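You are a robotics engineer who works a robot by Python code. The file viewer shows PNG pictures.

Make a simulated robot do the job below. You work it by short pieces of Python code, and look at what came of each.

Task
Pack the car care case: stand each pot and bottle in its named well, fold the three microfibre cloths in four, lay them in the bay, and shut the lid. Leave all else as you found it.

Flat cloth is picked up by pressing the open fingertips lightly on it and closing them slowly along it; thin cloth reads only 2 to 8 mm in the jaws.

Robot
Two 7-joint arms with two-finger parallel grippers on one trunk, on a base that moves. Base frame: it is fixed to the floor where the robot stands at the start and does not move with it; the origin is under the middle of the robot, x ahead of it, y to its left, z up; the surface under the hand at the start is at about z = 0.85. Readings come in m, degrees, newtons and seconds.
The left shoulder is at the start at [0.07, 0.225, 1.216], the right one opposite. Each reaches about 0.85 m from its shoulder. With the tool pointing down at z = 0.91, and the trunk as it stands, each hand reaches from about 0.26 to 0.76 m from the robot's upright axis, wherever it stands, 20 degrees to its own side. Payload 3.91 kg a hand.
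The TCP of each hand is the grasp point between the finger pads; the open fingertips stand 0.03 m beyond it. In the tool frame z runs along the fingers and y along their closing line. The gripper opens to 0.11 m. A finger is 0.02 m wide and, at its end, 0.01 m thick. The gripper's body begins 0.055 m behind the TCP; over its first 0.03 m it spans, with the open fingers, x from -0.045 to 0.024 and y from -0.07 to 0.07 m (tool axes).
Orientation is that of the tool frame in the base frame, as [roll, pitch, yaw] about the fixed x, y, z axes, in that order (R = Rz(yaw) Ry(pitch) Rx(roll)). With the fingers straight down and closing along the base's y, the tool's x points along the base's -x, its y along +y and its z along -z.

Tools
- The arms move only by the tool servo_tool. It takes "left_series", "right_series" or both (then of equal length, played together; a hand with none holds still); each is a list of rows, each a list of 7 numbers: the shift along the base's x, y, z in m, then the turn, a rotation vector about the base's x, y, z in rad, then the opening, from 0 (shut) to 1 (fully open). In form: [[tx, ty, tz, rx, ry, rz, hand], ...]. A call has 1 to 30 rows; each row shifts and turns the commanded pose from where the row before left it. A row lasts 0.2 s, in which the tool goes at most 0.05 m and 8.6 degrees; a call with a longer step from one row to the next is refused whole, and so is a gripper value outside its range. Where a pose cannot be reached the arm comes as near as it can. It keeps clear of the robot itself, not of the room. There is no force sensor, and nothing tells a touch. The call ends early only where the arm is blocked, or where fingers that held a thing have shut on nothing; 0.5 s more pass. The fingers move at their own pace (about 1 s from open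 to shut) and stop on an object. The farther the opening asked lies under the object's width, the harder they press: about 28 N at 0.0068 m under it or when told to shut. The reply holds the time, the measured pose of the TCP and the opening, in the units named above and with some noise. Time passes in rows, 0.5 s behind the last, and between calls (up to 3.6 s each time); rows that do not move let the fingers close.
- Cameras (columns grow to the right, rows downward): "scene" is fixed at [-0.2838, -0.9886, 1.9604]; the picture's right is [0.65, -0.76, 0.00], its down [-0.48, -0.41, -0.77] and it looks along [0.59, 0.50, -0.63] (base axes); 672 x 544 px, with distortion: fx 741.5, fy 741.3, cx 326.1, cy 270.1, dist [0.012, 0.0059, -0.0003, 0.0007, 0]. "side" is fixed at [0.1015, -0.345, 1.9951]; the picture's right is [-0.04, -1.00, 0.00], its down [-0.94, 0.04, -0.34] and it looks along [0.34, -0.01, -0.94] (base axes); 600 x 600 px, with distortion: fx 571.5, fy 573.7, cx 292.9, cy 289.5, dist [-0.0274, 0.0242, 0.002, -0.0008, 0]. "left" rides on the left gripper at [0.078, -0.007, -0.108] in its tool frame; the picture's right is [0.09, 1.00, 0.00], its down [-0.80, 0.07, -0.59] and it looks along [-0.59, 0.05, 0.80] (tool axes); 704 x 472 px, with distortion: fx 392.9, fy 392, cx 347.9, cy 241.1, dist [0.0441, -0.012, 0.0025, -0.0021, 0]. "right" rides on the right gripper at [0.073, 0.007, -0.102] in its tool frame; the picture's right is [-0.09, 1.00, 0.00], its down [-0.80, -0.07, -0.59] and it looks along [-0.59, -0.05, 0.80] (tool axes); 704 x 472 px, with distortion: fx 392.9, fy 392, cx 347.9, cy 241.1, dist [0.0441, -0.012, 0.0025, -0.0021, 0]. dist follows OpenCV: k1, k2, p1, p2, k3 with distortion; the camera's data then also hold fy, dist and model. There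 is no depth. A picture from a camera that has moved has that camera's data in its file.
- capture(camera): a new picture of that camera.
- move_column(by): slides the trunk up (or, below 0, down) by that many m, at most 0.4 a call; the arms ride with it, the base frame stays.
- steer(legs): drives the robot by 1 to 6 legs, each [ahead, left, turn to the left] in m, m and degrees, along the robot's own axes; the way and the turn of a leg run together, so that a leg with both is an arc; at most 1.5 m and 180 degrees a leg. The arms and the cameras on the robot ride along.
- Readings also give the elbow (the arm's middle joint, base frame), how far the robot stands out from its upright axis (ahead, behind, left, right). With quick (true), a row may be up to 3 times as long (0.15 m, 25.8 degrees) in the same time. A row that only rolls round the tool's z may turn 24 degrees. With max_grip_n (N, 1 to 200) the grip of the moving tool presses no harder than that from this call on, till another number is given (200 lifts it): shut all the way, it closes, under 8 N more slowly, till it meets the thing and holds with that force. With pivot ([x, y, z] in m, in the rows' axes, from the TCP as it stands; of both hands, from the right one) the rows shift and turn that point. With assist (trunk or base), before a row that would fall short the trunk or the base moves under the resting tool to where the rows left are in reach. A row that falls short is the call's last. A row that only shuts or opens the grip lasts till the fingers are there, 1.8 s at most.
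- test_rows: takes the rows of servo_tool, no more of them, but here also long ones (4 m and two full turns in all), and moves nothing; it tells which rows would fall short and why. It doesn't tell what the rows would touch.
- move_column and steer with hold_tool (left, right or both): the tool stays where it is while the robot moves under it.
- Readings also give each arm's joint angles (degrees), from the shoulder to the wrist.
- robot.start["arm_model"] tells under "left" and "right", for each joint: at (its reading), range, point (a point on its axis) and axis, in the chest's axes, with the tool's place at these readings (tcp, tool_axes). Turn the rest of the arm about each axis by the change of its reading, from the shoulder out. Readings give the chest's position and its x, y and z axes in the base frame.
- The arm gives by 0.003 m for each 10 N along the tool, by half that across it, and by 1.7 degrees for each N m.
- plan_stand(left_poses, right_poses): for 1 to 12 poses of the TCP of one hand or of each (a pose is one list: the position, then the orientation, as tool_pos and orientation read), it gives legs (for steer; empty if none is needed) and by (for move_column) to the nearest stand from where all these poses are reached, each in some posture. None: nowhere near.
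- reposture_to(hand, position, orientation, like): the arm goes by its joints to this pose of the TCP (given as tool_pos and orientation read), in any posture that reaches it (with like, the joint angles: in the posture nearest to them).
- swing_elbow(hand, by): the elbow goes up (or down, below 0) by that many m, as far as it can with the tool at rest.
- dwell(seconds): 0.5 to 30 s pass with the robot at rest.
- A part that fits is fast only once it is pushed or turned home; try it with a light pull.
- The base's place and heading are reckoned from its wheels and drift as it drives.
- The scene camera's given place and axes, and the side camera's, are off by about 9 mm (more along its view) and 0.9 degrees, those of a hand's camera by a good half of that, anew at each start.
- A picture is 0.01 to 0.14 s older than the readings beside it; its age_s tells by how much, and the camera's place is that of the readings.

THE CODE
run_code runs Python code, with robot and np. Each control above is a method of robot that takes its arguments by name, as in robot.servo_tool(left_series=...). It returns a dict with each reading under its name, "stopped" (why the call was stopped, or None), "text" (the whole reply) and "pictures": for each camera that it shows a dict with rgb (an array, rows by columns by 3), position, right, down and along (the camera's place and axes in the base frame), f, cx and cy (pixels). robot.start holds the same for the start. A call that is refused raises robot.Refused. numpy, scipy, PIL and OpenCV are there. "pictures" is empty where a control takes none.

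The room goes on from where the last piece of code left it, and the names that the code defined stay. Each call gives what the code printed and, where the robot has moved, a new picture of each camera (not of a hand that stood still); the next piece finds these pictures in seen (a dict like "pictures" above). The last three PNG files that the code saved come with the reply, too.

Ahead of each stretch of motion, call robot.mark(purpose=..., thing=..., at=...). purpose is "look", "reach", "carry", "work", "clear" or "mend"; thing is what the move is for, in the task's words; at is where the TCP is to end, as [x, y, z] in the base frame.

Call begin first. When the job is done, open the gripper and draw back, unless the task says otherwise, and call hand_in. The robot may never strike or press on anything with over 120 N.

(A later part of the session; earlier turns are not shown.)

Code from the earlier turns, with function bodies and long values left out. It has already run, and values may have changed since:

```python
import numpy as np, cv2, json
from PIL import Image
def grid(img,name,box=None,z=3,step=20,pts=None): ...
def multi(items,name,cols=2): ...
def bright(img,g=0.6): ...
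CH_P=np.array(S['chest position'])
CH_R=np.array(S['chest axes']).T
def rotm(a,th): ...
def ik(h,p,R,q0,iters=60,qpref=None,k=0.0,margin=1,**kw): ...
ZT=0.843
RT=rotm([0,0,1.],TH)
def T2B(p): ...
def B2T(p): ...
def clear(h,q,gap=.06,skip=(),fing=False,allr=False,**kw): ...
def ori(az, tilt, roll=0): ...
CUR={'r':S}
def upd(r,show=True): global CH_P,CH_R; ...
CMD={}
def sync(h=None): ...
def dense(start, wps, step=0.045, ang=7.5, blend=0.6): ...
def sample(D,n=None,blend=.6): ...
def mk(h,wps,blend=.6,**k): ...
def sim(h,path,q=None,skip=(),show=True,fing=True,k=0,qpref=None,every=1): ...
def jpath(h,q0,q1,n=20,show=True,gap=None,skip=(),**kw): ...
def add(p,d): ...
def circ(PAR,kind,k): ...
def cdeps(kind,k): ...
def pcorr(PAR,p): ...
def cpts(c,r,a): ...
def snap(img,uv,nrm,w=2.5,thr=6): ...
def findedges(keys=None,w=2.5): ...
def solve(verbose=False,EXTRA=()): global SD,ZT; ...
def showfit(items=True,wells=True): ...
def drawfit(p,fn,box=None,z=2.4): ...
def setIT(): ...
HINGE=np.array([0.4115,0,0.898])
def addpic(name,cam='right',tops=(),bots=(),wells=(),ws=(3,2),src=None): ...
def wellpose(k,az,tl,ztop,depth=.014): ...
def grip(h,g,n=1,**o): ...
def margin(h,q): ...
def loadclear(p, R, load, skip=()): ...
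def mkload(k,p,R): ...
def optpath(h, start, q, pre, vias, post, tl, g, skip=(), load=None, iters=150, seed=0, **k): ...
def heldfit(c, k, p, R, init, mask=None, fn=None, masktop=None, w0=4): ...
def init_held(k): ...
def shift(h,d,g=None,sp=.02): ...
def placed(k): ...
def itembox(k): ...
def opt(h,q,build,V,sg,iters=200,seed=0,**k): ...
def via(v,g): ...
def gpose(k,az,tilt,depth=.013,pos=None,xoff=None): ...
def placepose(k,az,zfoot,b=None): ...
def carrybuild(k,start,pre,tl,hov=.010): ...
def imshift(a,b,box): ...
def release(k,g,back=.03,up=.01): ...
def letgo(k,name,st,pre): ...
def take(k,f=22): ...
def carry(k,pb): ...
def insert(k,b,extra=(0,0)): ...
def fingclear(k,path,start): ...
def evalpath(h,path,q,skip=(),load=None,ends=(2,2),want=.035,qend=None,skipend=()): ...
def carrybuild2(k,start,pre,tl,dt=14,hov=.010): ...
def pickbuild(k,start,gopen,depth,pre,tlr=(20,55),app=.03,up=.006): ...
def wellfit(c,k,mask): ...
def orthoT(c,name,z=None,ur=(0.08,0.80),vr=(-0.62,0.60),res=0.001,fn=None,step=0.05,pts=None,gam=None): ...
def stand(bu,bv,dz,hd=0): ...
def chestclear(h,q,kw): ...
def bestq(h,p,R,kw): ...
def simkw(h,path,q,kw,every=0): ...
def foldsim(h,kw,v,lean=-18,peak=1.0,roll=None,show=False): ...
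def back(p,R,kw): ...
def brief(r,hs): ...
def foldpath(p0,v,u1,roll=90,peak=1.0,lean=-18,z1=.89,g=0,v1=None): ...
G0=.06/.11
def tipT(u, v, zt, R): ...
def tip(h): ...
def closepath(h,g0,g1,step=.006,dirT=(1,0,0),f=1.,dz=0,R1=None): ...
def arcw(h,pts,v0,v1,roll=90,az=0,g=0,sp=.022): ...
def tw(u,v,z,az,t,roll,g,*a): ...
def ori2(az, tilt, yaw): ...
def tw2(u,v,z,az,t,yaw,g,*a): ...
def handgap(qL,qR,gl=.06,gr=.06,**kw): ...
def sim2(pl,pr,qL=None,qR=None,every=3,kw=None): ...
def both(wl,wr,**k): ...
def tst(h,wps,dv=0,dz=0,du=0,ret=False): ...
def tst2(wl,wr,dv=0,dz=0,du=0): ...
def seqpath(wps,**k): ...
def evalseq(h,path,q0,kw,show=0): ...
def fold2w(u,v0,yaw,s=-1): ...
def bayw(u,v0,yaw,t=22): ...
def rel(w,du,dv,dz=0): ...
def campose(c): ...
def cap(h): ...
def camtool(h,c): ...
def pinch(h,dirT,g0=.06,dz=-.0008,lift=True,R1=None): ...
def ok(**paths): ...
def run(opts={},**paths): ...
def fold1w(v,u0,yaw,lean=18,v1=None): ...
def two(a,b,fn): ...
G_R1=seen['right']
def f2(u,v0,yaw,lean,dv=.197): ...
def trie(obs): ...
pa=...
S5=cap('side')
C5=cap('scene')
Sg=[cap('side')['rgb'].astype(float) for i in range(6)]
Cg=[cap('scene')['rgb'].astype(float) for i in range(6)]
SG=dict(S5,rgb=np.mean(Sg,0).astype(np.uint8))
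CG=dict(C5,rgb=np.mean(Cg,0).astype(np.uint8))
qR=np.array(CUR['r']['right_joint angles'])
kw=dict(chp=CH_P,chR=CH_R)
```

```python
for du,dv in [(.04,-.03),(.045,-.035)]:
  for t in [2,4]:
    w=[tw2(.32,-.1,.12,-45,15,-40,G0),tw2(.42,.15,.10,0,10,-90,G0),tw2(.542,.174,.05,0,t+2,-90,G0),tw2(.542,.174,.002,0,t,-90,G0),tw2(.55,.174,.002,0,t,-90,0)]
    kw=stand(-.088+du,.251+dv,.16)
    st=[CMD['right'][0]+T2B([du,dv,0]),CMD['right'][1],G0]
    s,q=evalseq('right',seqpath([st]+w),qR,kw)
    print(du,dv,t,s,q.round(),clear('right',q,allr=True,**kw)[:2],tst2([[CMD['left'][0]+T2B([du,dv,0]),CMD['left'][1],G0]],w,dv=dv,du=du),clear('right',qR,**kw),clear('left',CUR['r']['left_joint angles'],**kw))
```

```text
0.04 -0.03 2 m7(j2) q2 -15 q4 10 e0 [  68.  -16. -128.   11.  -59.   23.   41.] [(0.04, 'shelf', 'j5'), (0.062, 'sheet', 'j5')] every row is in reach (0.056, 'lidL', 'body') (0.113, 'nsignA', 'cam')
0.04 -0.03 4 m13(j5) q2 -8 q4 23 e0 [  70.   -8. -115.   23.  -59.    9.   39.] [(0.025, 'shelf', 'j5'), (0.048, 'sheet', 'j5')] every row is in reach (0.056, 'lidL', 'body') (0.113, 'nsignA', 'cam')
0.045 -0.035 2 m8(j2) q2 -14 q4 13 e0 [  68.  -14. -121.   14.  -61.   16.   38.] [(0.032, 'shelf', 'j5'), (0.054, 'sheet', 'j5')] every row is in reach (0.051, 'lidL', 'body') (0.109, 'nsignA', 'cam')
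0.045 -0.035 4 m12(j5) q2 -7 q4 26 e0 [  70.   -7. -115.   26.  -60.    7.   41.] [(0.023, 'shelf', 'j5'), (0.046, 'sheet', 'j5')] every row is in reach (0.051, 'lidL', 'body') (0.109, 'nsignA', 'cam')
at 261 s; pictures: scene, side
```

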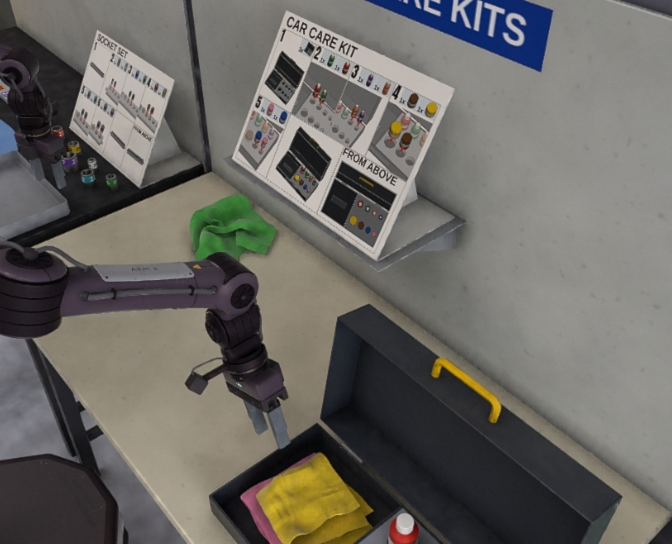

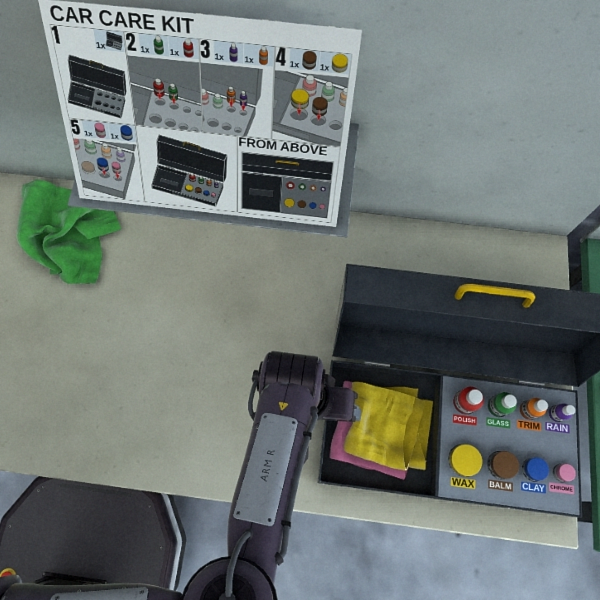

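```python
g0=.052
def tw3(u,v,z,fwd,side,yaw,g,*a):
    # fwd: fingers lean to +u; side: fingers lean to +v
    R=rotm(RT@[0,-1.,0],np.radians(fwd))@rotm(RT@[1.,0,0],np.radians(side))@ori(0,0,yaw);return (tipT(u,v,ZT+z,R),R,g)+tuple(a)
print(B2T(tw3(0,0,0,20,2,0,0)[1][:,2]))
pa=mk('right',[tw3(.33,-.12,.125,8,-10,0,g0/.11),tw3(.46,.13,.10,20,0,0,g0/.11),tw3(.545,.172,.05,22,2,0,g0/.11,.03)])
w=[pa[5],pa[10],pa[-1],tw3(.548,.174,.005,22,2,0,.5),tw3(.548,.2,.005,22,2,0,0),tw3(.50,.13,.08,20,-5,0,0),tw3(.35,0,.10,15,-10,0,0),tw3(.19,-.09,.02,5,-10,0,0)]
print(tst2([list(CMD['left'])],w));print(evalseq('right',seqpath([list(CMD['right'])]+w),qR,dict(chp=CH_P,chR=CH_R),show=4))
robot.mark(purpose='reach',thing='green microfibre cloth',at=T2B([.537,.174,.882]).round(3).tolist())
r=run(right=pa)
RG=cap('right');orthoT(RG,'right',ur=(0.48,0.76),vr=(0.08,0.38),res=0.0003,step=.01,gam=.9,z=ZT+.004,fn='a.png')
```

```text
[ 0.3418  0.0349 -0.9391]
every row is in reach
   0 [ 0.297 -0.356  0.999] [  85   83 -109   85  -66  -20   92] [ 0.03 -0.27  1.37] (0.097, 'lidL', 'body') 
   4 [ 0.319 -0.178  1.002] [  85   77 -107  106  -70  -21  119] [ 0.07 -0.26  1.36] (0.165, 'lidL', 'body') 
   8 [ 0.383 -0.012  0.991] [  82   55 -105  105  -66  -24  138] [ 0.17 -0.21  1.35] (0.151, 'shelf', 'body') 
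   12 [0.486 0.123 0.949] [  76   28 -103   79  -55  -23  137] [ 0.25 -0.1   1.31] (0.073, 'shelf', 'j5') 
   16 [0.521 0.177 0.907] [  71   13 -104   59  -50  -22  133] [ 0.26 -0.02  1.28] (0.056, 'shelf', 'j5') 
   20 [0.411 0.064 0.968] [  78   39 -103   97  -67  -31  147] [ 0.22 -0.15  1.32] (0.129, 'shelf', 'j5') 
   24 [ 0.272 -0.035  0.942] [  74   63 -110  118  -63  -36  142] [ 0.13 -0.23  1.33] (0.132, 'table', 'body') 
   27 [ 0.187 -0.085  0.899] [  68   75 -118  120  -50  -39  127] [ 0.07 -0.26  1.33] (0.091, 'table', 'body') 
('m13(j5) q2 9 q4 50 e0', array([  67.744 ,   74.7685, -117.5481,  120.1009,  -49.5352,  -38.6043,  127.2409]))
right T [0.5336 0.1712 0.9278] err mm [-0.2  0.3  0.7] deg 0.4 gap 0.0524 q [  76   16 -107   63  -48  -18  135] elb [ 0.26 -0.04  1.3 ]
t 265.6 chest [-0.0396, 0.2633, 1.3764] stopped None
right tip [0.5446 0.1722 0.0507]
at 266 s; pictures: scene, right, side, a.png
```

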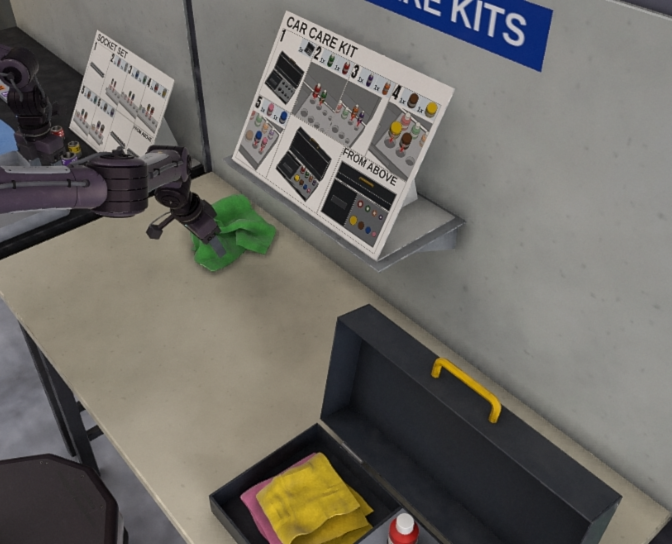

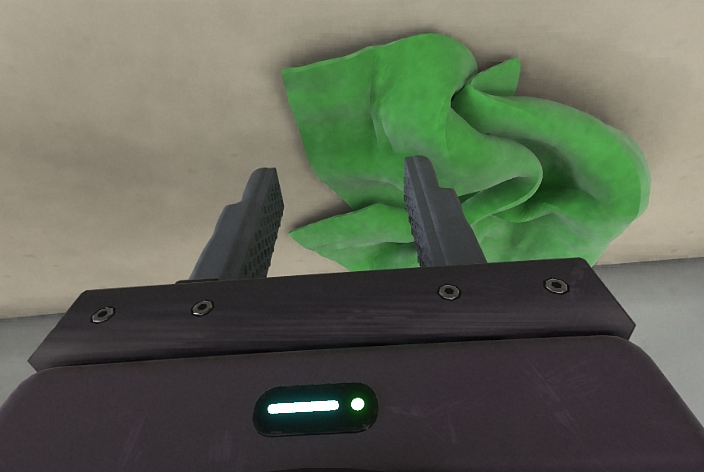

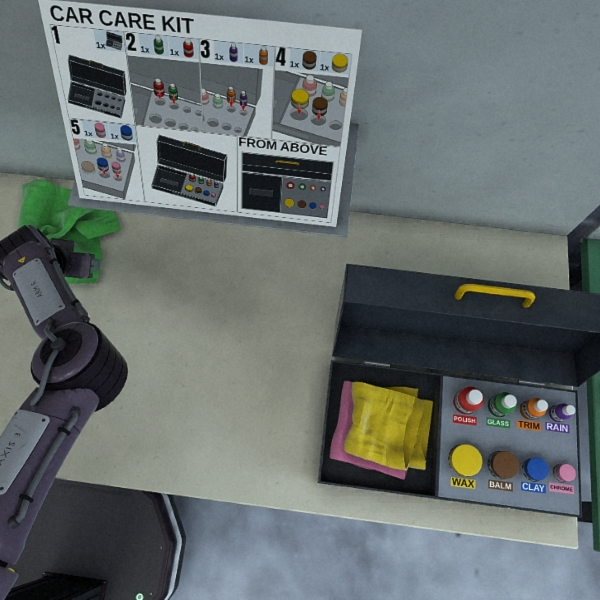

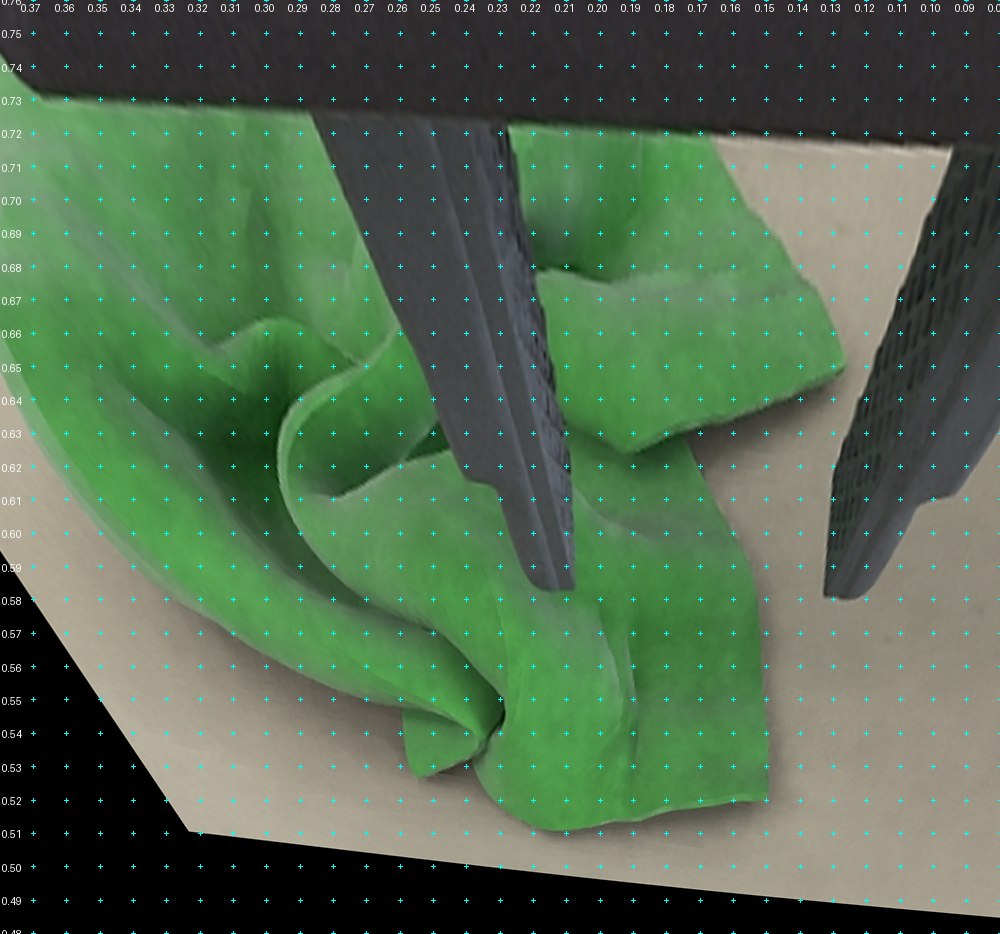

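```python
g0=.046
r=run(right=mk('right',[tw3(.548,.170,.02,20,2,0,g0/.11,.02),tw3(.548,.170,.0032,20,2,0,g0/.11,.01)],blend=.4))
robot.mark(purpose='work',thing='green microfibre cloth',at=T2B([.19,-.09,.90]).round(3).tolist())
r=run(right=pinch('right',(0,1,0),g0=g0,dz=-.0005,lift=False))
```

```text
right T [0.5373 0.1689 0.8815] err mm [-0.5 -0.1  0.9] deg 0.3 gap 0.0465 q [  70   11 -108   51  -45  -14  130] elb [ 0.26 -0.01  1.27]
t 266.8 chest [-0.0399, 0.2635, 1.3764] stopped None
right tip [0.5476 0.1698 0.0041]
right T [0.5377 0.1877 0.8819] err mm [-0.1 -0.2  0.8] deg 0.3 gap 0.0037 q [  70    8 -107   49  -46  -15  130] elb [0.26 0.   1.27]
t 268.6 chest [-0.0401, 0.2635, 1.3764] stopped None
right tip [0.548  0.1887 0.0045]
at 269 s; pictures: scene, right, side
```

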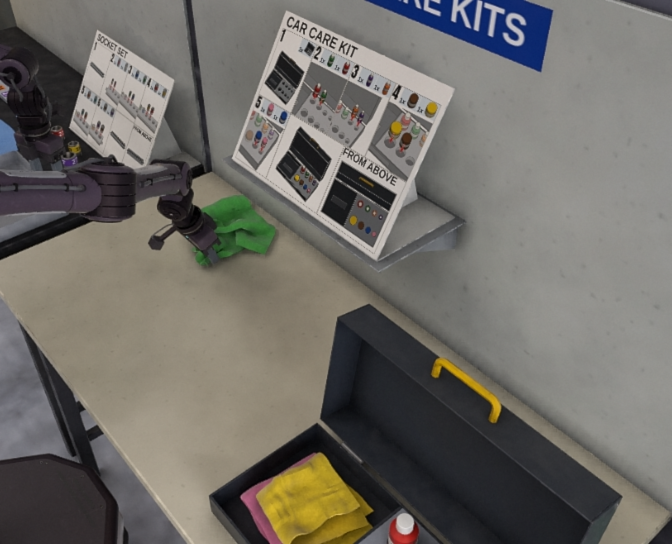

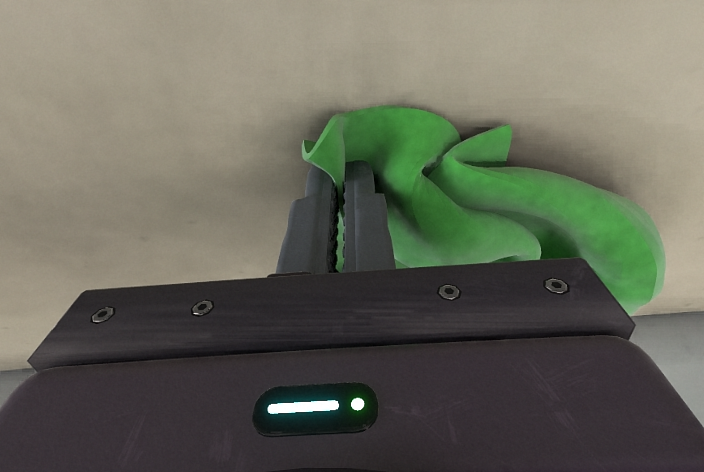

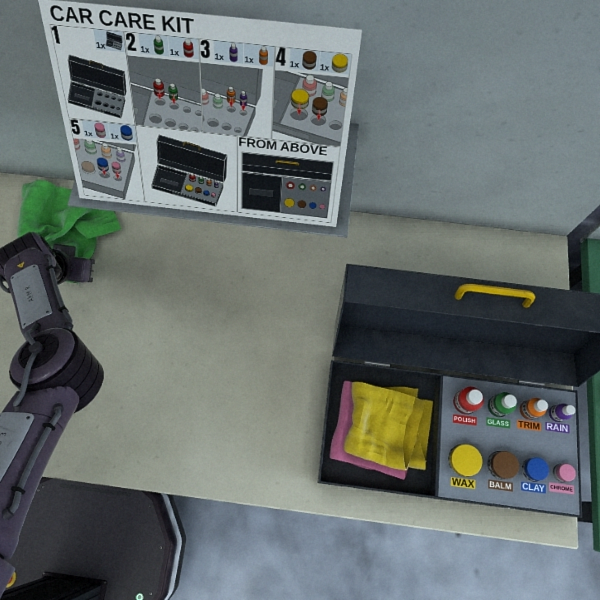

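```python
pa=mk('right',[tw3(.525,.172,.035,20,0,0,0,.025),tw3(.44,.09,.06,22,-6,0,0,.03),tw3(.32,-.02,.06,22,-12,0,0,.03)])
print(sim('right',pa,show=False))
r=run(right=pa)
Sx=cap('side');Cx=cap('scene')
two(orthoT(Sx,'side',ur=(0.15,0.78),vr=(-0.2,0.42),res=0.0008,step=.05,gam=.8),orthoT(Cx,'scene',ur=(0.15,0.78),vr=(-0.2,0.42),res=0.0008,step=.05,gam=.8),'a.png')
```

```text
((0.003, 'table', 'finger'), array([  76.8759,   57.0549, -117.3976,  116.4332,  -53.1923,  -47.3552,  144.0763]))
right T [ 0.3084 -0.0142  0.9362] err mm [-0.6 -0.4 -0.3] deg 0.2 gap 0.0037 q [  79   56 -119  117  -54  -47  146] elb [ 0.16 -0.21  1.33]
t 271.8 chest [-0.0407, 0.2624, 1.3757] stopped None
right tip [ 0.3193 -0.0205  0.0597]
at 272 s; pictures: scene, right, side, a.png
```

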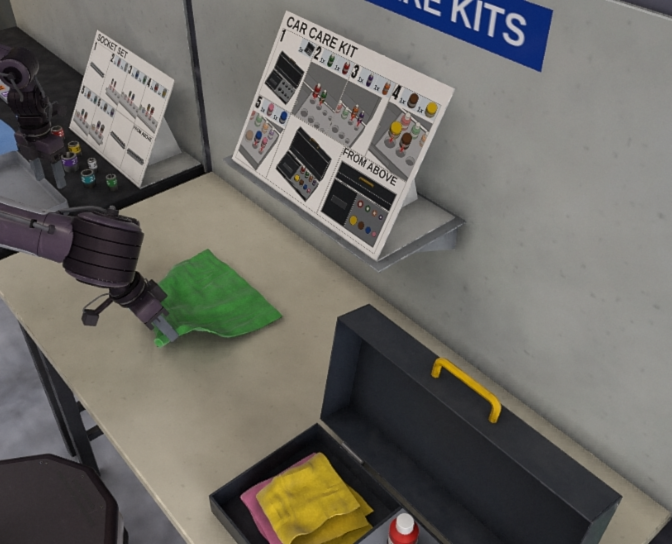

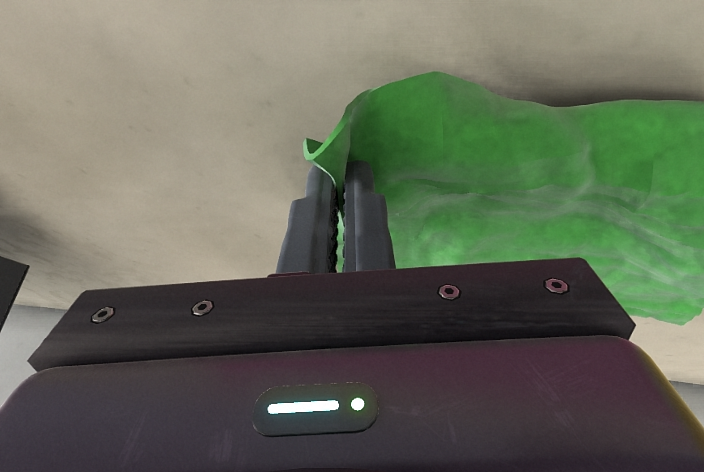

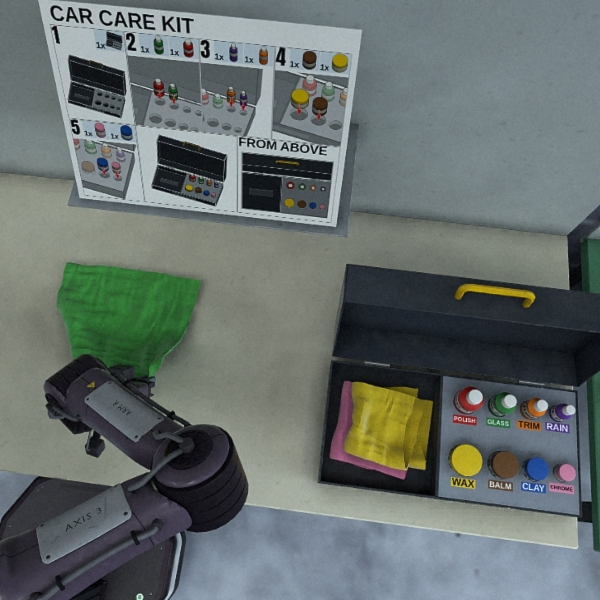

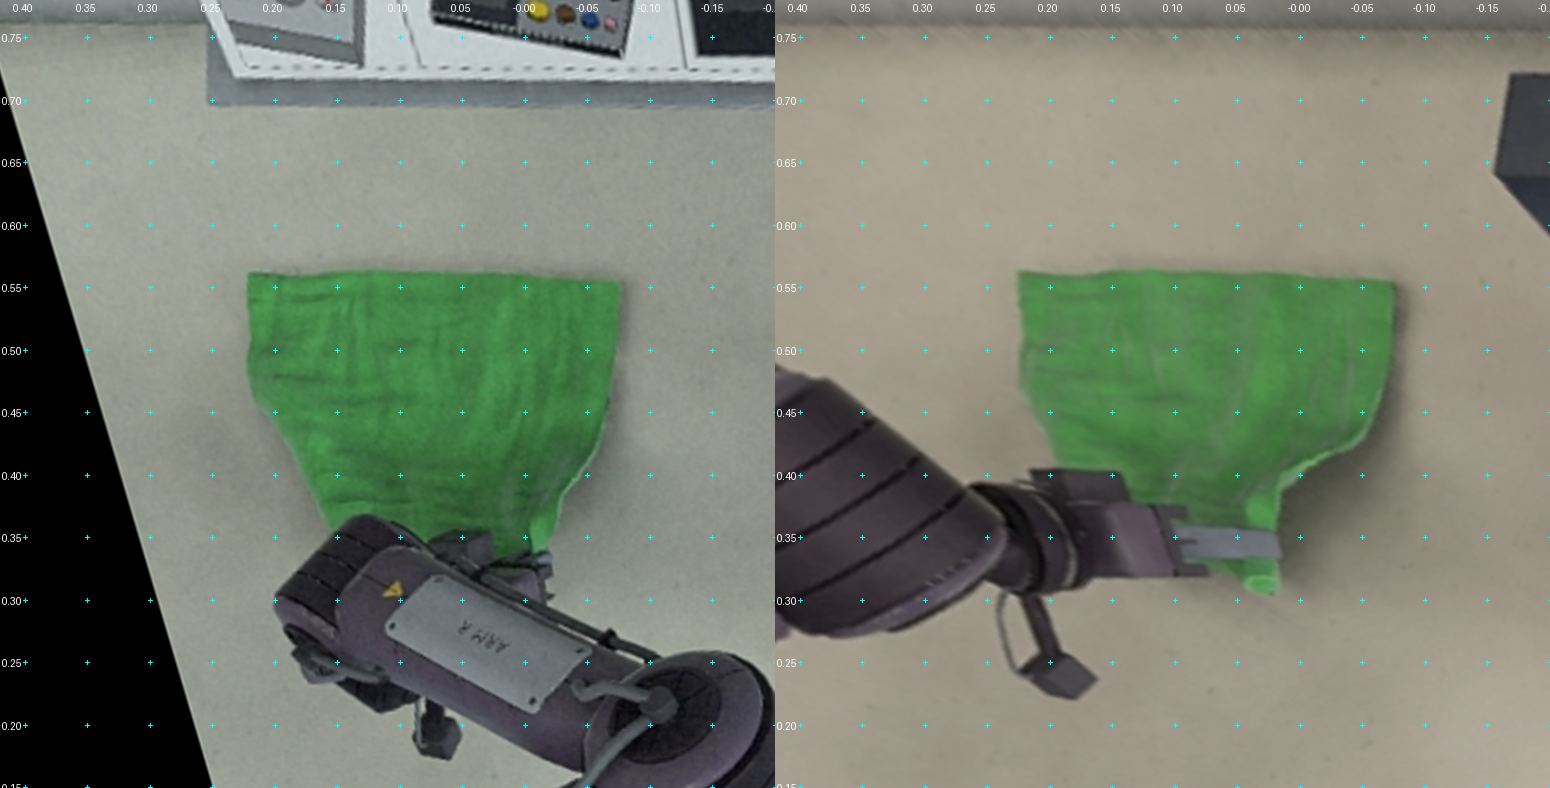

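```python
pa=mk('right',[tw3(.25,-.085,.045,14,-4,0,0,.025),tw3(.186,-.14,.018,8,4,0,0,.02)])
print(sim('right',pa,show=False))
r=run(right=pa)
Sx=cap('side');Cx=cap('scene')
two(orthoT(Sx,'side',ur=(0.10,0.55),vr=(-0.25,0.25),res=0.0006,step=.05,gam=.8),orthoT(Cx,'scene',ur=(0.10,0.55),vr=(-0.25,0.25),res=0.0006,step=.05,gam=.8),'a.png')
```

```text
((0.016, 'table', 'finger'), array([  78.5977,   92.9871, -129.946 ,  115.0775,  -32.1375,  -16.3319,   99.9673]))
right T [ 0.1816 -0.1419  0.8969] err mm [-0.2  0.2 -0. ] deg 0.3 gap 0.0037 q [  75   93 -126  116  -32  -17  100] elb [-0.02 -0.27  1.36]
t 275.1 chest [-0.0422, 0.2615, 1.3757] stopped None
right tip [ 0.1857 -0.1399  0.018 ]
at 275 s; pictures: scene, right, side, a.png
```

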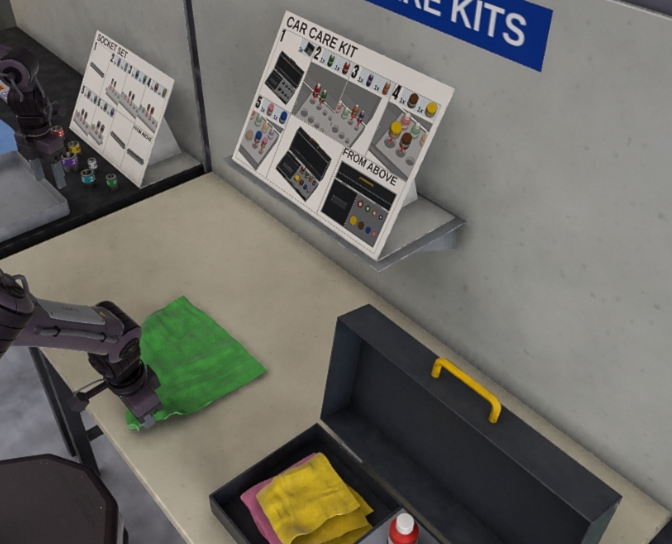

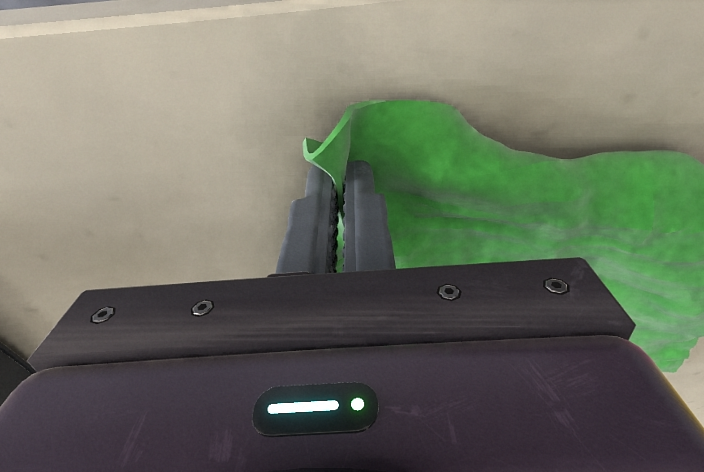

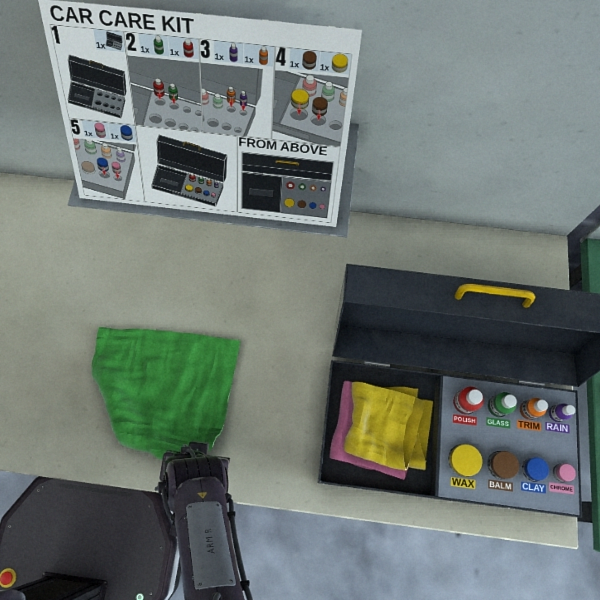

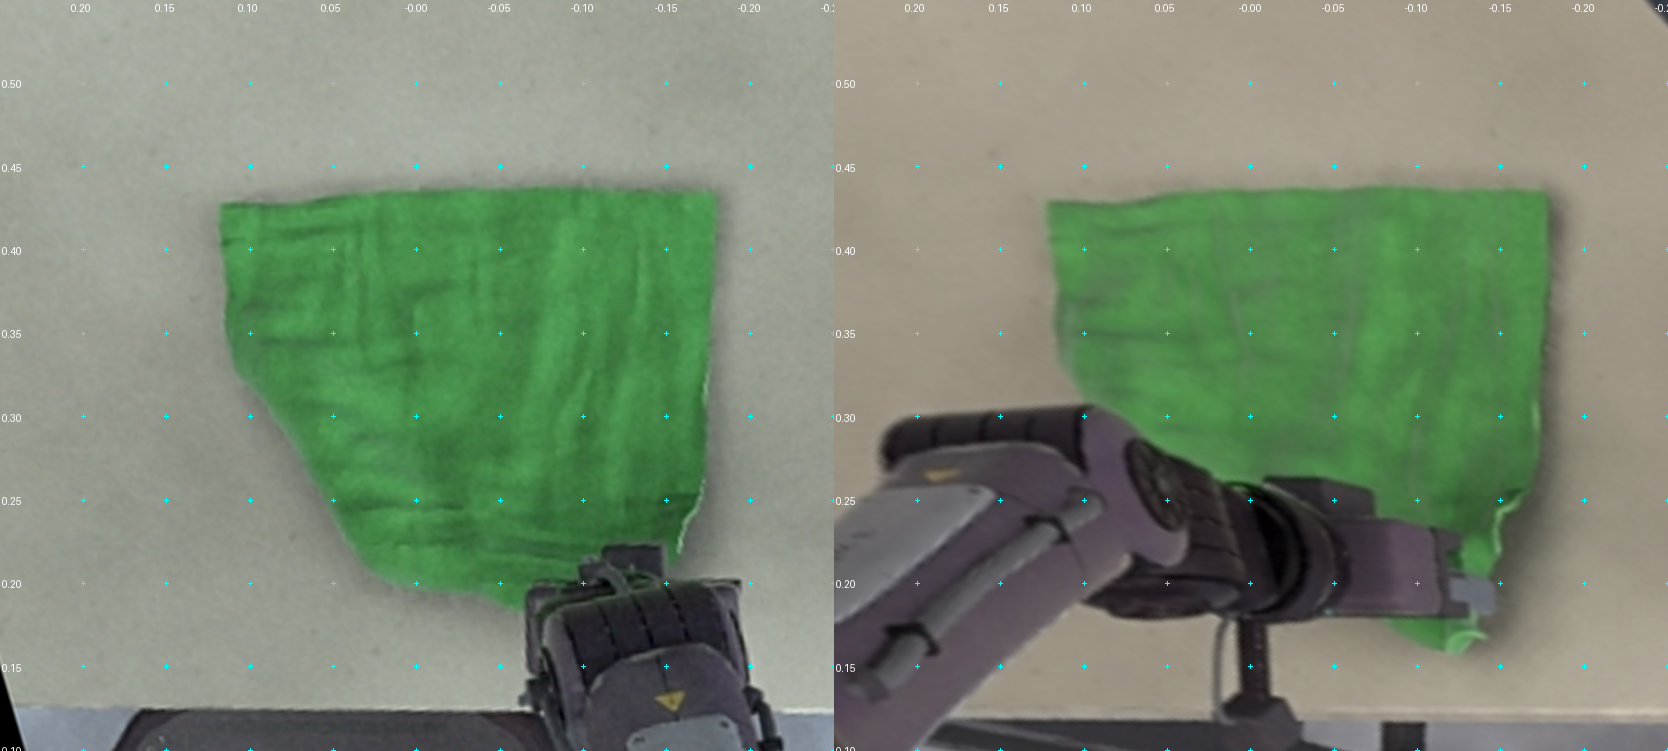

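```python
def gw(v,yaw,t1=38,H=.275):
    return [tw2(.408,v,.05,0,0,yaw,G0),tw2(.408,v,.001,0,-2,yaw,G0),tw2(.378,v,.002,0,-2,yaw,0),tw2(.355,v,.06,0,5,yaw,0),tw2(.35,v,.16,0,22,yaw,0),tw2(.40,v,.26,0,t1,yaw,0),tw2(.475,v,H,0,t1,yaw,0),tw2(.46,v,.235,0,t1-5,yaw,0),
            tw2(.36,v,.165,0,22,yaw,0),tw2(.275,v,.095,0,10,yaw,0),tw2(.33,v,.085,0,10,yaw,0),tw2(.39,v,.033,0,10,yaw,0),tw2(.43,v,.033,0,6,yaw,.55)]
qL=np.array(CUR['r']['left_joint angles']);qR=np.array(CUR['r']['right_joint angles'])
for bv in [-.115,-.10]:
  for t1 in [30,40,50]:
    dv=bv-.251;kw=stand(-.088,bv,.16)
    wl=gw(.094,90,t1);wr=gw(-.148,-90,t1)
    print(bv,t1,tst2(wl,wr,dv=dv))
    nL=sample(dense(list(wl[0]),wl[1:]),40);nR=sample(dense(list(wr[0]),wr[1:]),40)
    a=ik('left',*wl[0][:2],[80,35,-115,80,-60,0,45.],**kw)[0];b=ik('right',*wr[0][:2],[78,5,-112,60,-66,5,60.],**kw)[0]
    sim2(nL,nR,a,b,every=5 if (bv,t1)==(-.115,40) else 0,kw=kw)
```

```text
-0.115 30 every row is in reach
{'hh': 0.116, 'mL': 14.939, 'mR': 5.432, 'cL': 0.157, 'cR': 0.15, 'e': 0.0} (0.076, 'shelf', 'j5') (0.074, 'shelf', 'j5')
-0.115 40 every row is in reach
0 [  82   35 -114   82  -61   -3   48] [  80    9 -112   70  -64   -1   62] hh 0.121 e 0.000 0.000
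5 [  79   37 -116   87  -57   -7   49] [  76   11 -113   74  -62   -6   65] hh 0.120 e 0.000 0.000
10 [  90   55 -114  119  -60  -26   59] [  87   19 -109  106  -70  -24   86] hh 0.117 e 0.000 0.000
15 [  99   62 -109  131  -63  -37   62] [  99   19 -106  117  -79  -34   98] hh 0.117 e 0.000 0.000
20 [  99   56 -108  118  -59  -31   55] [  99   21 -105  105  -72  -31   83] hh 0.117 e 0.000 0.000
25 [  93   57 -112  123  -62  -29   61] [  91   20 -107  110  -73  -27   89] hh 0.116 e 0.000 0.000
30 [  86   55 -116  121  -60  -26   61] [  83   19 -111  108  -70  -24   88] hh 0.116 e 0.000 0.000
35 [  81   42 -116   95  -53  -16   50] [  79   14 -113   83  -60  -16   69] hh 0.119 e 0.000 0.000
39 [  80   36 -115   82  -55   -8   46] [  78    9 -113   69  -60   -7   61] hh 0.121 e 0.000 0.000
{'hh': 0.116, 'mL': 13.211, 'mR': 4.62, 'cL': 0.157, 'cR': 0.144, 'e': 0.0} (0.076, 'shelf', 'j5') (0.074, 'shelf', 'j5')
-0.115 50 every row is in reach
{'hh': 0.116, 'mL': 8.963, 'mR': 1.0, 'cL': 0.14, 'cR': 0.12, 'e': 0.0} (0.076, 'shelf', 'j5') (0.074, 'shelf', 'j5')
-0.1 30 every row is in reach
{'hh': 0.115, 'mL': 13.893, 'mR': 6.137, 'cL': 0.153, 'cR': 0.151, 'e': 0.0} (0.075, 'shelf', 'j5') (0.074, 'shelf', 'j5')
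-0.1 40 every row is in reach
{'hh': 0.116, 'mL': 13.665, 'mR': 5.503, 'cL': 0.153, 'cR': 0.145, 'e': 0.0} (0.075, 'shelf', 'j5') (0.074, 'shelf', 'j5')
-0.1 50 every row is in reach
{'hh': 0.116, 'mL': 9.527, 'mR': 1.821, 'cL': 0.135, 'cR': 0.121, 'e': 0.0} (0.075, 'shelf', 'j5') (0.074, 'shelf', 'j5')
at 275 s; pictures: scene, side
```

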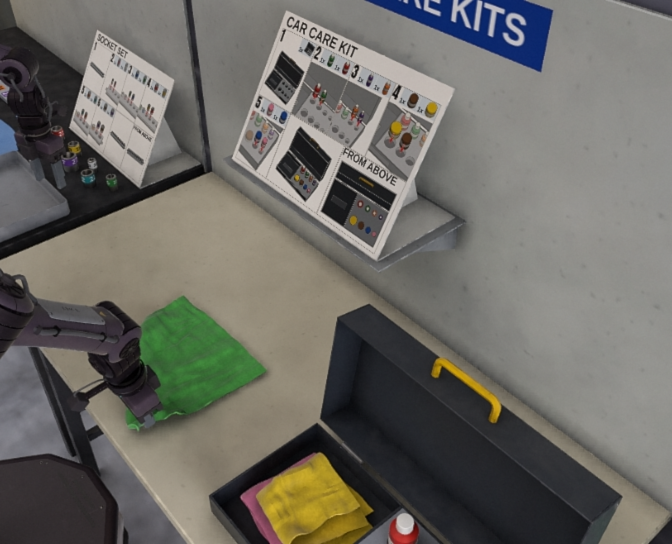

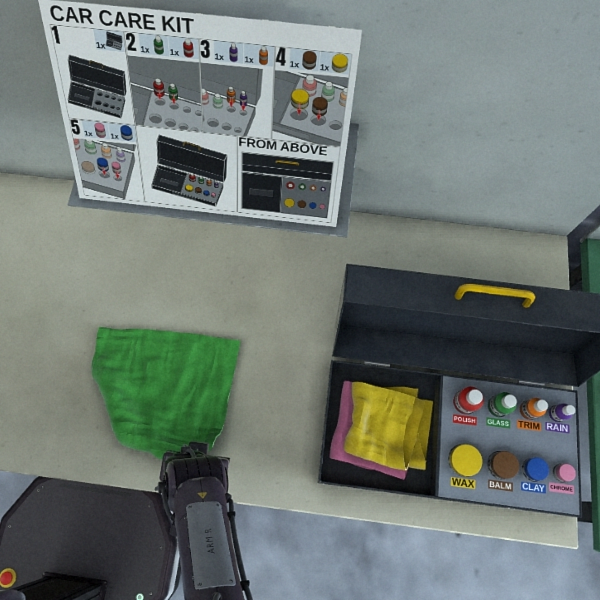

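```python
print(HINGE)
for bv in [-.115]:
    dv=bv-.251;kw=stand(-.088,bv,.16)
    wl=[tw2(.43,.094,.05,0,0,90,.5),tw2(.376,.09,.03,0,0,180,.5)]+f2(.376,.09,180,22,.2)+[tw2(.376,-.14,.07,0,0,180,G0),tw2(.33,.2,.1,0,0,150,G0)]
    wr=[tw2(.43,-.148,.05,0,0,-90,.5)]+[tw2(.23,-.40,.13,0,0,-10,G0)]*11+[tw2(.376,-.06,.06,-90,3,0,G0),tw2(.376,-.05,.007,-90,3,0,G0),tw2(.376,-.075,.007,-90,3,0,0),tw2(.37,-.14,.145,-70,10,0,0),tw2(.32,-.30,.225,-80,24,0,0),tw2(.28,-.598,.235,-90,33,0,0),tw2(.287,-.555,.18,-90,32,0,0),tw2(.295,-.437,.07,-90,29,0,0),tw2(.295,-.385,.14,-90,22,0,0)]
    print(tst2(wl,wr,dv=dv))
    b=ik('right',*wr[1][:2],[78,65,-112,110,-60,-20,110.],**kw)[0]
    s,qe=evalseq('right',seqpath(wr[11:]),b,kw,show=4);print(s)
    HB=np.array([.4115,.898]);rb=np.array([.4915,1.1495])-HB
    def lidw(yaw,t0,t1,az=0):
        out=[]
        for f in np.linspace(0,1,9):
            a=np.radians(99.8*f);c,s=np.cos(a),np.sin(a);b=HB+np.array([c*rb[0]-s*rb[1],s*rb[0]+c*rb[1]])
            R=ori2(az,t0+(t1-t0)*f,yaw);out.append((T2B([b[0],-.604,b[1]])-R[:,2]*.018,R,0))
        return out
    for yaw in [-90,90]:
      for t0,t1 in [(55,25),(45,35)]:
        w=lidw(yaw,t0,t1);pre=[tw2(.30,-.5,.30,0,35,yaw*.6,.3),(w[0][0]-w[0][1][:,2]*.06,w[0][1],.3)]
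        s,q=evalseq('right',seqpath([wr[-1]]+pre+w),qe,kw);print(yaw,t0,t1,s,q.round(),tst2([wl[-1]],[wr[12],wr[-1]]+pre+w,dv=dv))
```

```text
[0.4115 0.     0.898 ]
right hand would fall short: row 17, 18, 19 (row 17: joint 5, 7 at its end (1 is at the shoulder) short 0.112 m and 9.0 degrees
   0 [ 0.237 -0.384  1.006] [  84   71 -107  127  -72  -16  134] [ 0.1  -0.62  1.36] (0.155, 'lidL', 'body') 
   4 [ 0.305 -0.225  0.973] [  79   33 -105  106  -74  -14  158] [ 0.24 -0.48  1.32] (0.115, 'lidL', 'body') 
   8 [ 0.372 -0.068  0.939] [  75   -3 -104   64  -74   -8  158] [ 0.27 -0.3   1.3 ] (0.107, 'shelf', 'j5') 
   12 [ 0.371 -0.11   0.967] [  79    4 -104   74  -79  -11  162] [ 0.28 -0.34  1.31] (0.121, 'shelf', 'j5') 
   16 [ 0.336 -0.232  1.073] [ 104   17 -116  103  -83    3  171] [ 0.27 -0.41  1.44] (0.113, 'lidL', 'body') ERR 0.016
   20 [ 0.304 -0.398  1.105] [ 120   36 -134  122  -83    0  167] [ 0.21 -0.5   1.49] (0.109, 'lidL', 'body') 
   24 [ 0.282 -0.569  1.108] [ 125   63 -146  114  -83  -18  136] [ 0.11 -0.6   1.45] (0.102, 'lidfront', 'body') ERR 0.035
   28 [ 0.292 -0.468  0.988] [ 102   42 -140  111  -75  -17  158] [ 0.21 -0.53  1.41] (0.093, 'lidL', 'body') 
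   32 [ 0.295 -0.374  1.017] [ 103   36 -130  115  -77   -9  166] [ 0.23 -0.5   1.42] (0.101, 'lidL', 'body') 
m1(j5) q2 -8 q4 53 e35
-90 55 25 m1(j5) q2 37 q4 103 e0 [ 112.  144. -133.  116.  -47.  -15.  -36.] every row is in reach
-90 45 35 m1(j5) q2 38 q4 99 e0 [ 103.  145. -137.  116.  -29.   -5.  -40.] every row is in reach
90 55 25 m1(j3) q2 39 q4 104 e9 [ 112.  144. -133.  116.  -47.  -15.  144.] right hand would fall short: row 5 (row 5: joint 3, 7 at its end (1 is at the shoulder) short 0.025 m and 0.0 degrees
90 45 35 m1(j7) q2 38 q4 104 e49 [ 103.  145. -137.  116.  -29.   -5.  140.] right hand would fall short: row 4, 5, 6 (row 4: joint 1, 3, 7 at its end (1 is at the shoulder) short 0.028 m and 6.0 degrees
at 275 s; pictures: scene, side
```

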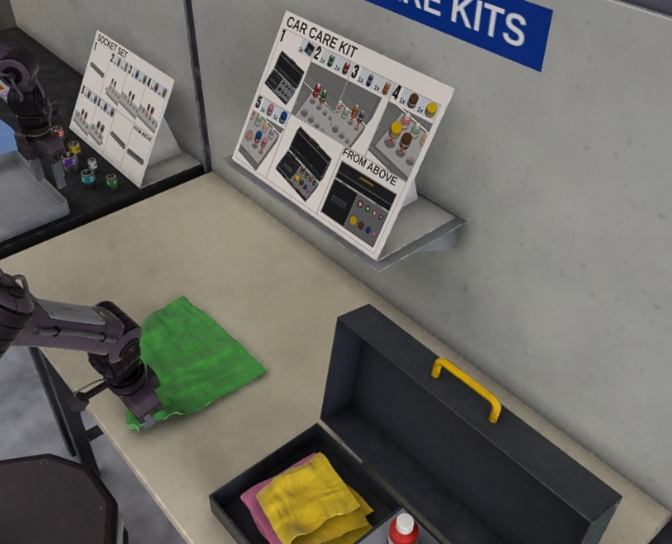

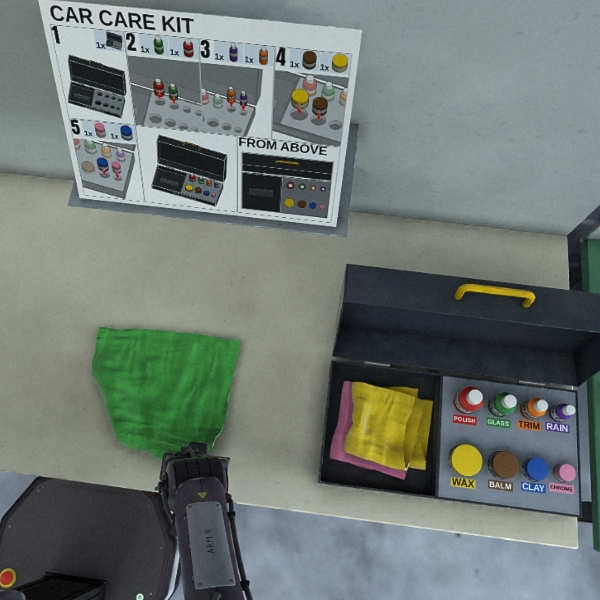

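```python
def f2s(u,v0,yaw,lean,dv=.197,s=-1): return [tw2(u,v0,.001,90*s,4,yaw,.5),tw2(u,v0+s*.033,.03,90*s,4,yaw,0),tw2(u,v0+s*.06,.062,90,0,yaw,0),tw2(u,v0+s*.10,.088,-90*s,lean*.2,yaw,0),tw2(u,v0+s*.135,.09,-90*s,lean*.45,yaw,0),tw2(u,v0+s*.17,.068,-90*s,lean*.75,yaw,0),tw2(u,v0+s*dv,.03,-90*s,lean,yaw,0),tw2(u,v0+s*(dv+.04),.025,-90*s,lean*.3,yaw,.5)]
for bv in [.07,.08]:
    dv=bv-.251;kw=stand(-.088,bv,.16)
    wl=gw(.094,90,35);wr=gw(-.148,-90,35)
    print(bv,'lift',tst2(wl,wr,dv=dv))
    wl=[tw2(.43,.094,.05,0,0,90,.5),tw2(.30,.38,.1,0,0,90,G0)]
    wr=[tw2(.43,-.148,.05,0,0,-90,.5),tw2(.376,-.15,.03,0,0,0,.5)]+f2s(.376,-.15,0,22,.2,1)+[tw2(.376,.08,.065,0,0,0,G0),tw2(.376,-.005,.06,90,3,0,G0),tw2(.376,-.005,.007,90,3,0,G0),tw2(.376,.02,.007,90,3,0,0),
        tw3(.36,-.08,.10,5,0,0,0),tw3(.32,-.28,.165,15,0,0,0),tw3(.295,-.40,.17,12,0,0,0),tw3(.295,-.47,.12,6,8,0,0),tw3(.295,-.515,.065,0,16,0,0),tw3(.295,-.53,.14,8,6,0,.5)]
    print(tst2(wl,wr,dv=dv))
    b=ik('right',*wr[0][:2],[80,35,-115,80,-60,0,45.],**kw)[0]
    s,qe=evalseq('right',seqpath(wr),b,kw,show=4 if bv==.07 else 0);print(s)
    for yaw in [-90]:
      for t0,t1 in [(55,25),(45,35)]:
        w=lidw(yaw,t0,t1);pre=[tw2(.30,-.56,.28,0,35,yaw*.6,.3),(w[0][0]-w[0][1][:,2]*.06,w[0][1],.3)]
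        s,q=evalseq('right',seqpath([wr[-1]]+pre+w),qe,kw);print(yaw,t0,t1,s,q.round(),tst2([wl[-1]],[wr[1],wr[-1]]+pre+w,dv=dv))
```

```text
0.07 lift every row is in reach
every row is in reach
   0 [ 0.428 -0.148  0.929] [  82   34 -114   77  -61    0   47] [ 0.24 -0.31  1.33] (0.064, 'shelf', 'j5') 
   4 [ 0.411 -0.149  0.922] [  78   38 -108   80  -63   -5   75] [ 0.22 -0.32  1.32] (0.075, 'shelf', 'j5') 
   8 [ 0.393 -0.149  0.915] [  73   40 -103   84  -65  -10  104] [ 0.21 -0.33  1.3 ] (0.088, 'shelf', 'j5') 
   12 [ 0.376 -0.15   0.899] [ 68  43 -99  85 -63 -13 130] [ 0.2  -0.34  1.29] (0.101, 'table', 'body') 
   16 [ 0.376 -0.027  0.968] [ 75  21 -97  84 -83 -16 153] [ 0.26 -0.24  1.3 ] (0.103, 'shelf', 'j5') 
   20 [0.376 0.084 0.905] [  73   -7 -111   56  -76   -8  156] [ 0.26 -0.1   1.28] (0.097, 'table', 'body') 
   24 [ 0.376 -0.006  0.918] [  75   23 -106   83  -64   -9  149] [ 0.26 -0.25  1.3 ] (0.1, 'shelf', 'j5') 
   28 [ 0.36  -0.068  0.968] [  81   36 -106  100  -67  -14  152] [ 0.23 -0.32  1.33] (0.14, 'shelf', 'j5') 
   32 [ 0.324 -0.23   1.027] [  89   74 -108  120  -64  -18  133] [ 0.08 -0.44  1.37] (0.118, 'lidL', 'body') 
   36 [ 0.29  -0.4    1.045] [  93   97 -107  109  -65   -7  100] [-0.04 -0.45  1.37] (0.125, 'lidL', 'body') 
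   40 [ 0.294 -0.525  0.96 ] [  82   76 -117   58  -60   30   77] [ 0.07 -0.44  1.36] (0.04, 'red', 'body') 
   42 [ 0.291 -0.533  1.019] [  93   90 -113   75  -65   13   77] [ 0.   -0.45  1.37] (0.11, 'red', 'body') 
m1(j5) q2 -11 q4 49 e0
-90 55 25 m16(j3) q2 89 q4 67 e0 [  98.  117. -130.   80.  -36.   16.  -32.] every row is in reach
-90 45 35 m12(j3) q2 83 q4 59 e0 [ 102.  123. -134.   79.  -28.   22.  -36.] every row is in reach
0.08 lift every row is in reach
every row is in reach
m1(j5) q2 -9 q4 52 e0
-90 55 25 m16(j3) q2 88 q4 64 e0 [  99.  116. -131.   77.  -36.   18.  -33.] every row is in reach
-90 45 35 m12(j3) q2 82 q4 56 e0 [ 102.  121. -135.   77.  -28.   23.  -35.] every row is in reach
at 275 s; pictures: scene, side
```

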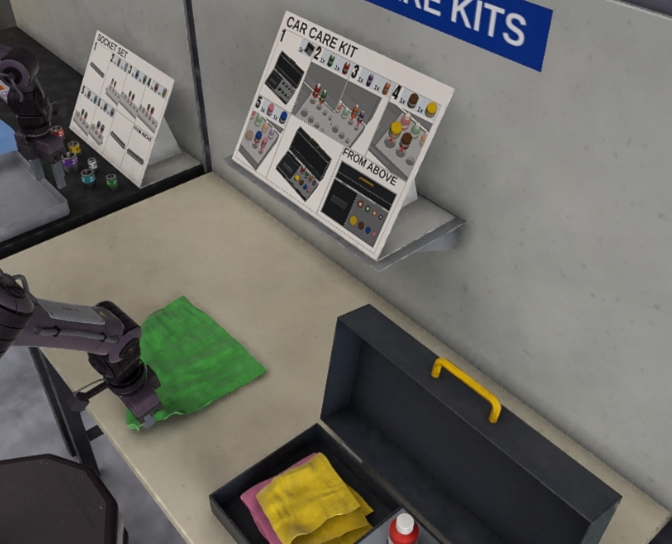

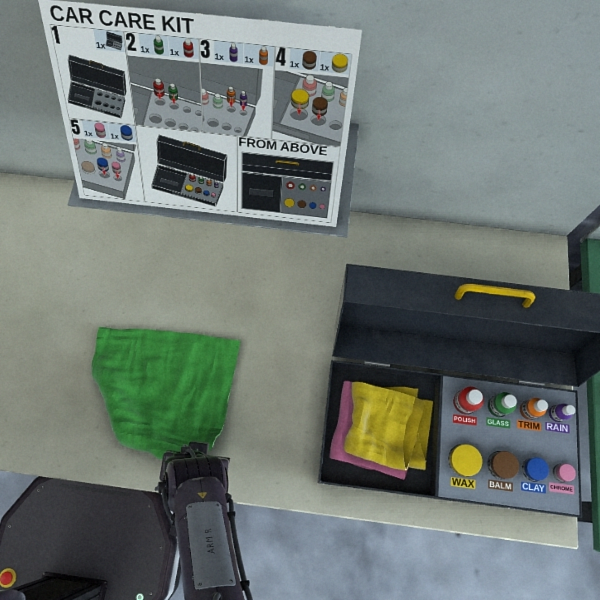

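```python
pl,pr=both([tw2(.35,.58,.11,0,0,160,G0,.04,3),tw2(.38,.40,.08,0,0,115,G0),tw2(.398,.268,.05,0,0,90,G0)],
           [tw3(.186,-.145,.018,8,4,0,.35,.003),tw3(.186,-.155,.024,8,4,0,G0,.008),tw3(.20,-.15,.075,8,2,-10,G0,.03),tw2(.33,-.03,.075,0,4,-65,G0),tw2(.402,.024,.05,0,0,-90,G0)])
print(len(pl));sim2(pl,pr,every=0)
robot.mark(purpose='reach',thing='green microfibre cloth',at=T2B([.405,-.15,.881]).round(3).tolist())
r=run(left=pl,right=pr)
kw=stand(-.088,.075,.16);print(clear('right',r['right_joint angles'],**kw),clear('left',r['left_joint angles'],**kw))
r=upd(robot.steer(legs=[[0,-.176,0]]),False);sync()
print(r['robot x, y, heading'],r['stopped'],B2T([*r['robot x, y, heading'][:2],0]),tip('left'),tip('right'))
L1=cap('left');R1=cap('right')
two(orthoT(L1,'left',ur=(0.30,0.50),vr=(0.0,0.16),res=0.0003,step=.01,gam=.8),orthoT(R1,'right',ur=(0.30,0.50),vr=(-0.22,-0.06),res=0.0003,step=.01,gam=.8),'a.png')
```

```text
19
{'hh': 0.123, 'mL': 15.54, 'mR': 20.883, 'cL': 0.212, 'cR': 0.215, 'e': 0.0} (0.113, 'nthings', 'body') (0.087, 'shelf', 'j5')
left T [0.3991 0.2679 0.9301] err mm [ 1.1 -0.1  0.8] deg 0.2 gap 0.0601 q [  76   10 -105   71  -69   -7   62] elb [0.27 0.51 1.3 ]
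right T [0.4018 0.0239 0.9291] err mm [-0.2 -0.1 -0.2] deg 0.2 gap 0.0605 q [  81   40 -111   85  -62   -5   45] elb [ 0.22 -0.15  1.33]
t 280.2 chest [-0.0398, 0.2603, 1.376] stopped None
left tip [0.3989 0.2679 0.0508]
right tip [0.4018 0.024  0.0498]
(0.089, 'shelf', 'j5') (0.085, 'shelf', 'j5')
[-0.0726, 0.0871, -10.0] None [-0.086   0.0739  0.    ] [0.3984 0.0842 0.0509] [ 0.4004 -0.1599  0.0494]
at 282 s; pictures: scene, right, left, side, a.png
```

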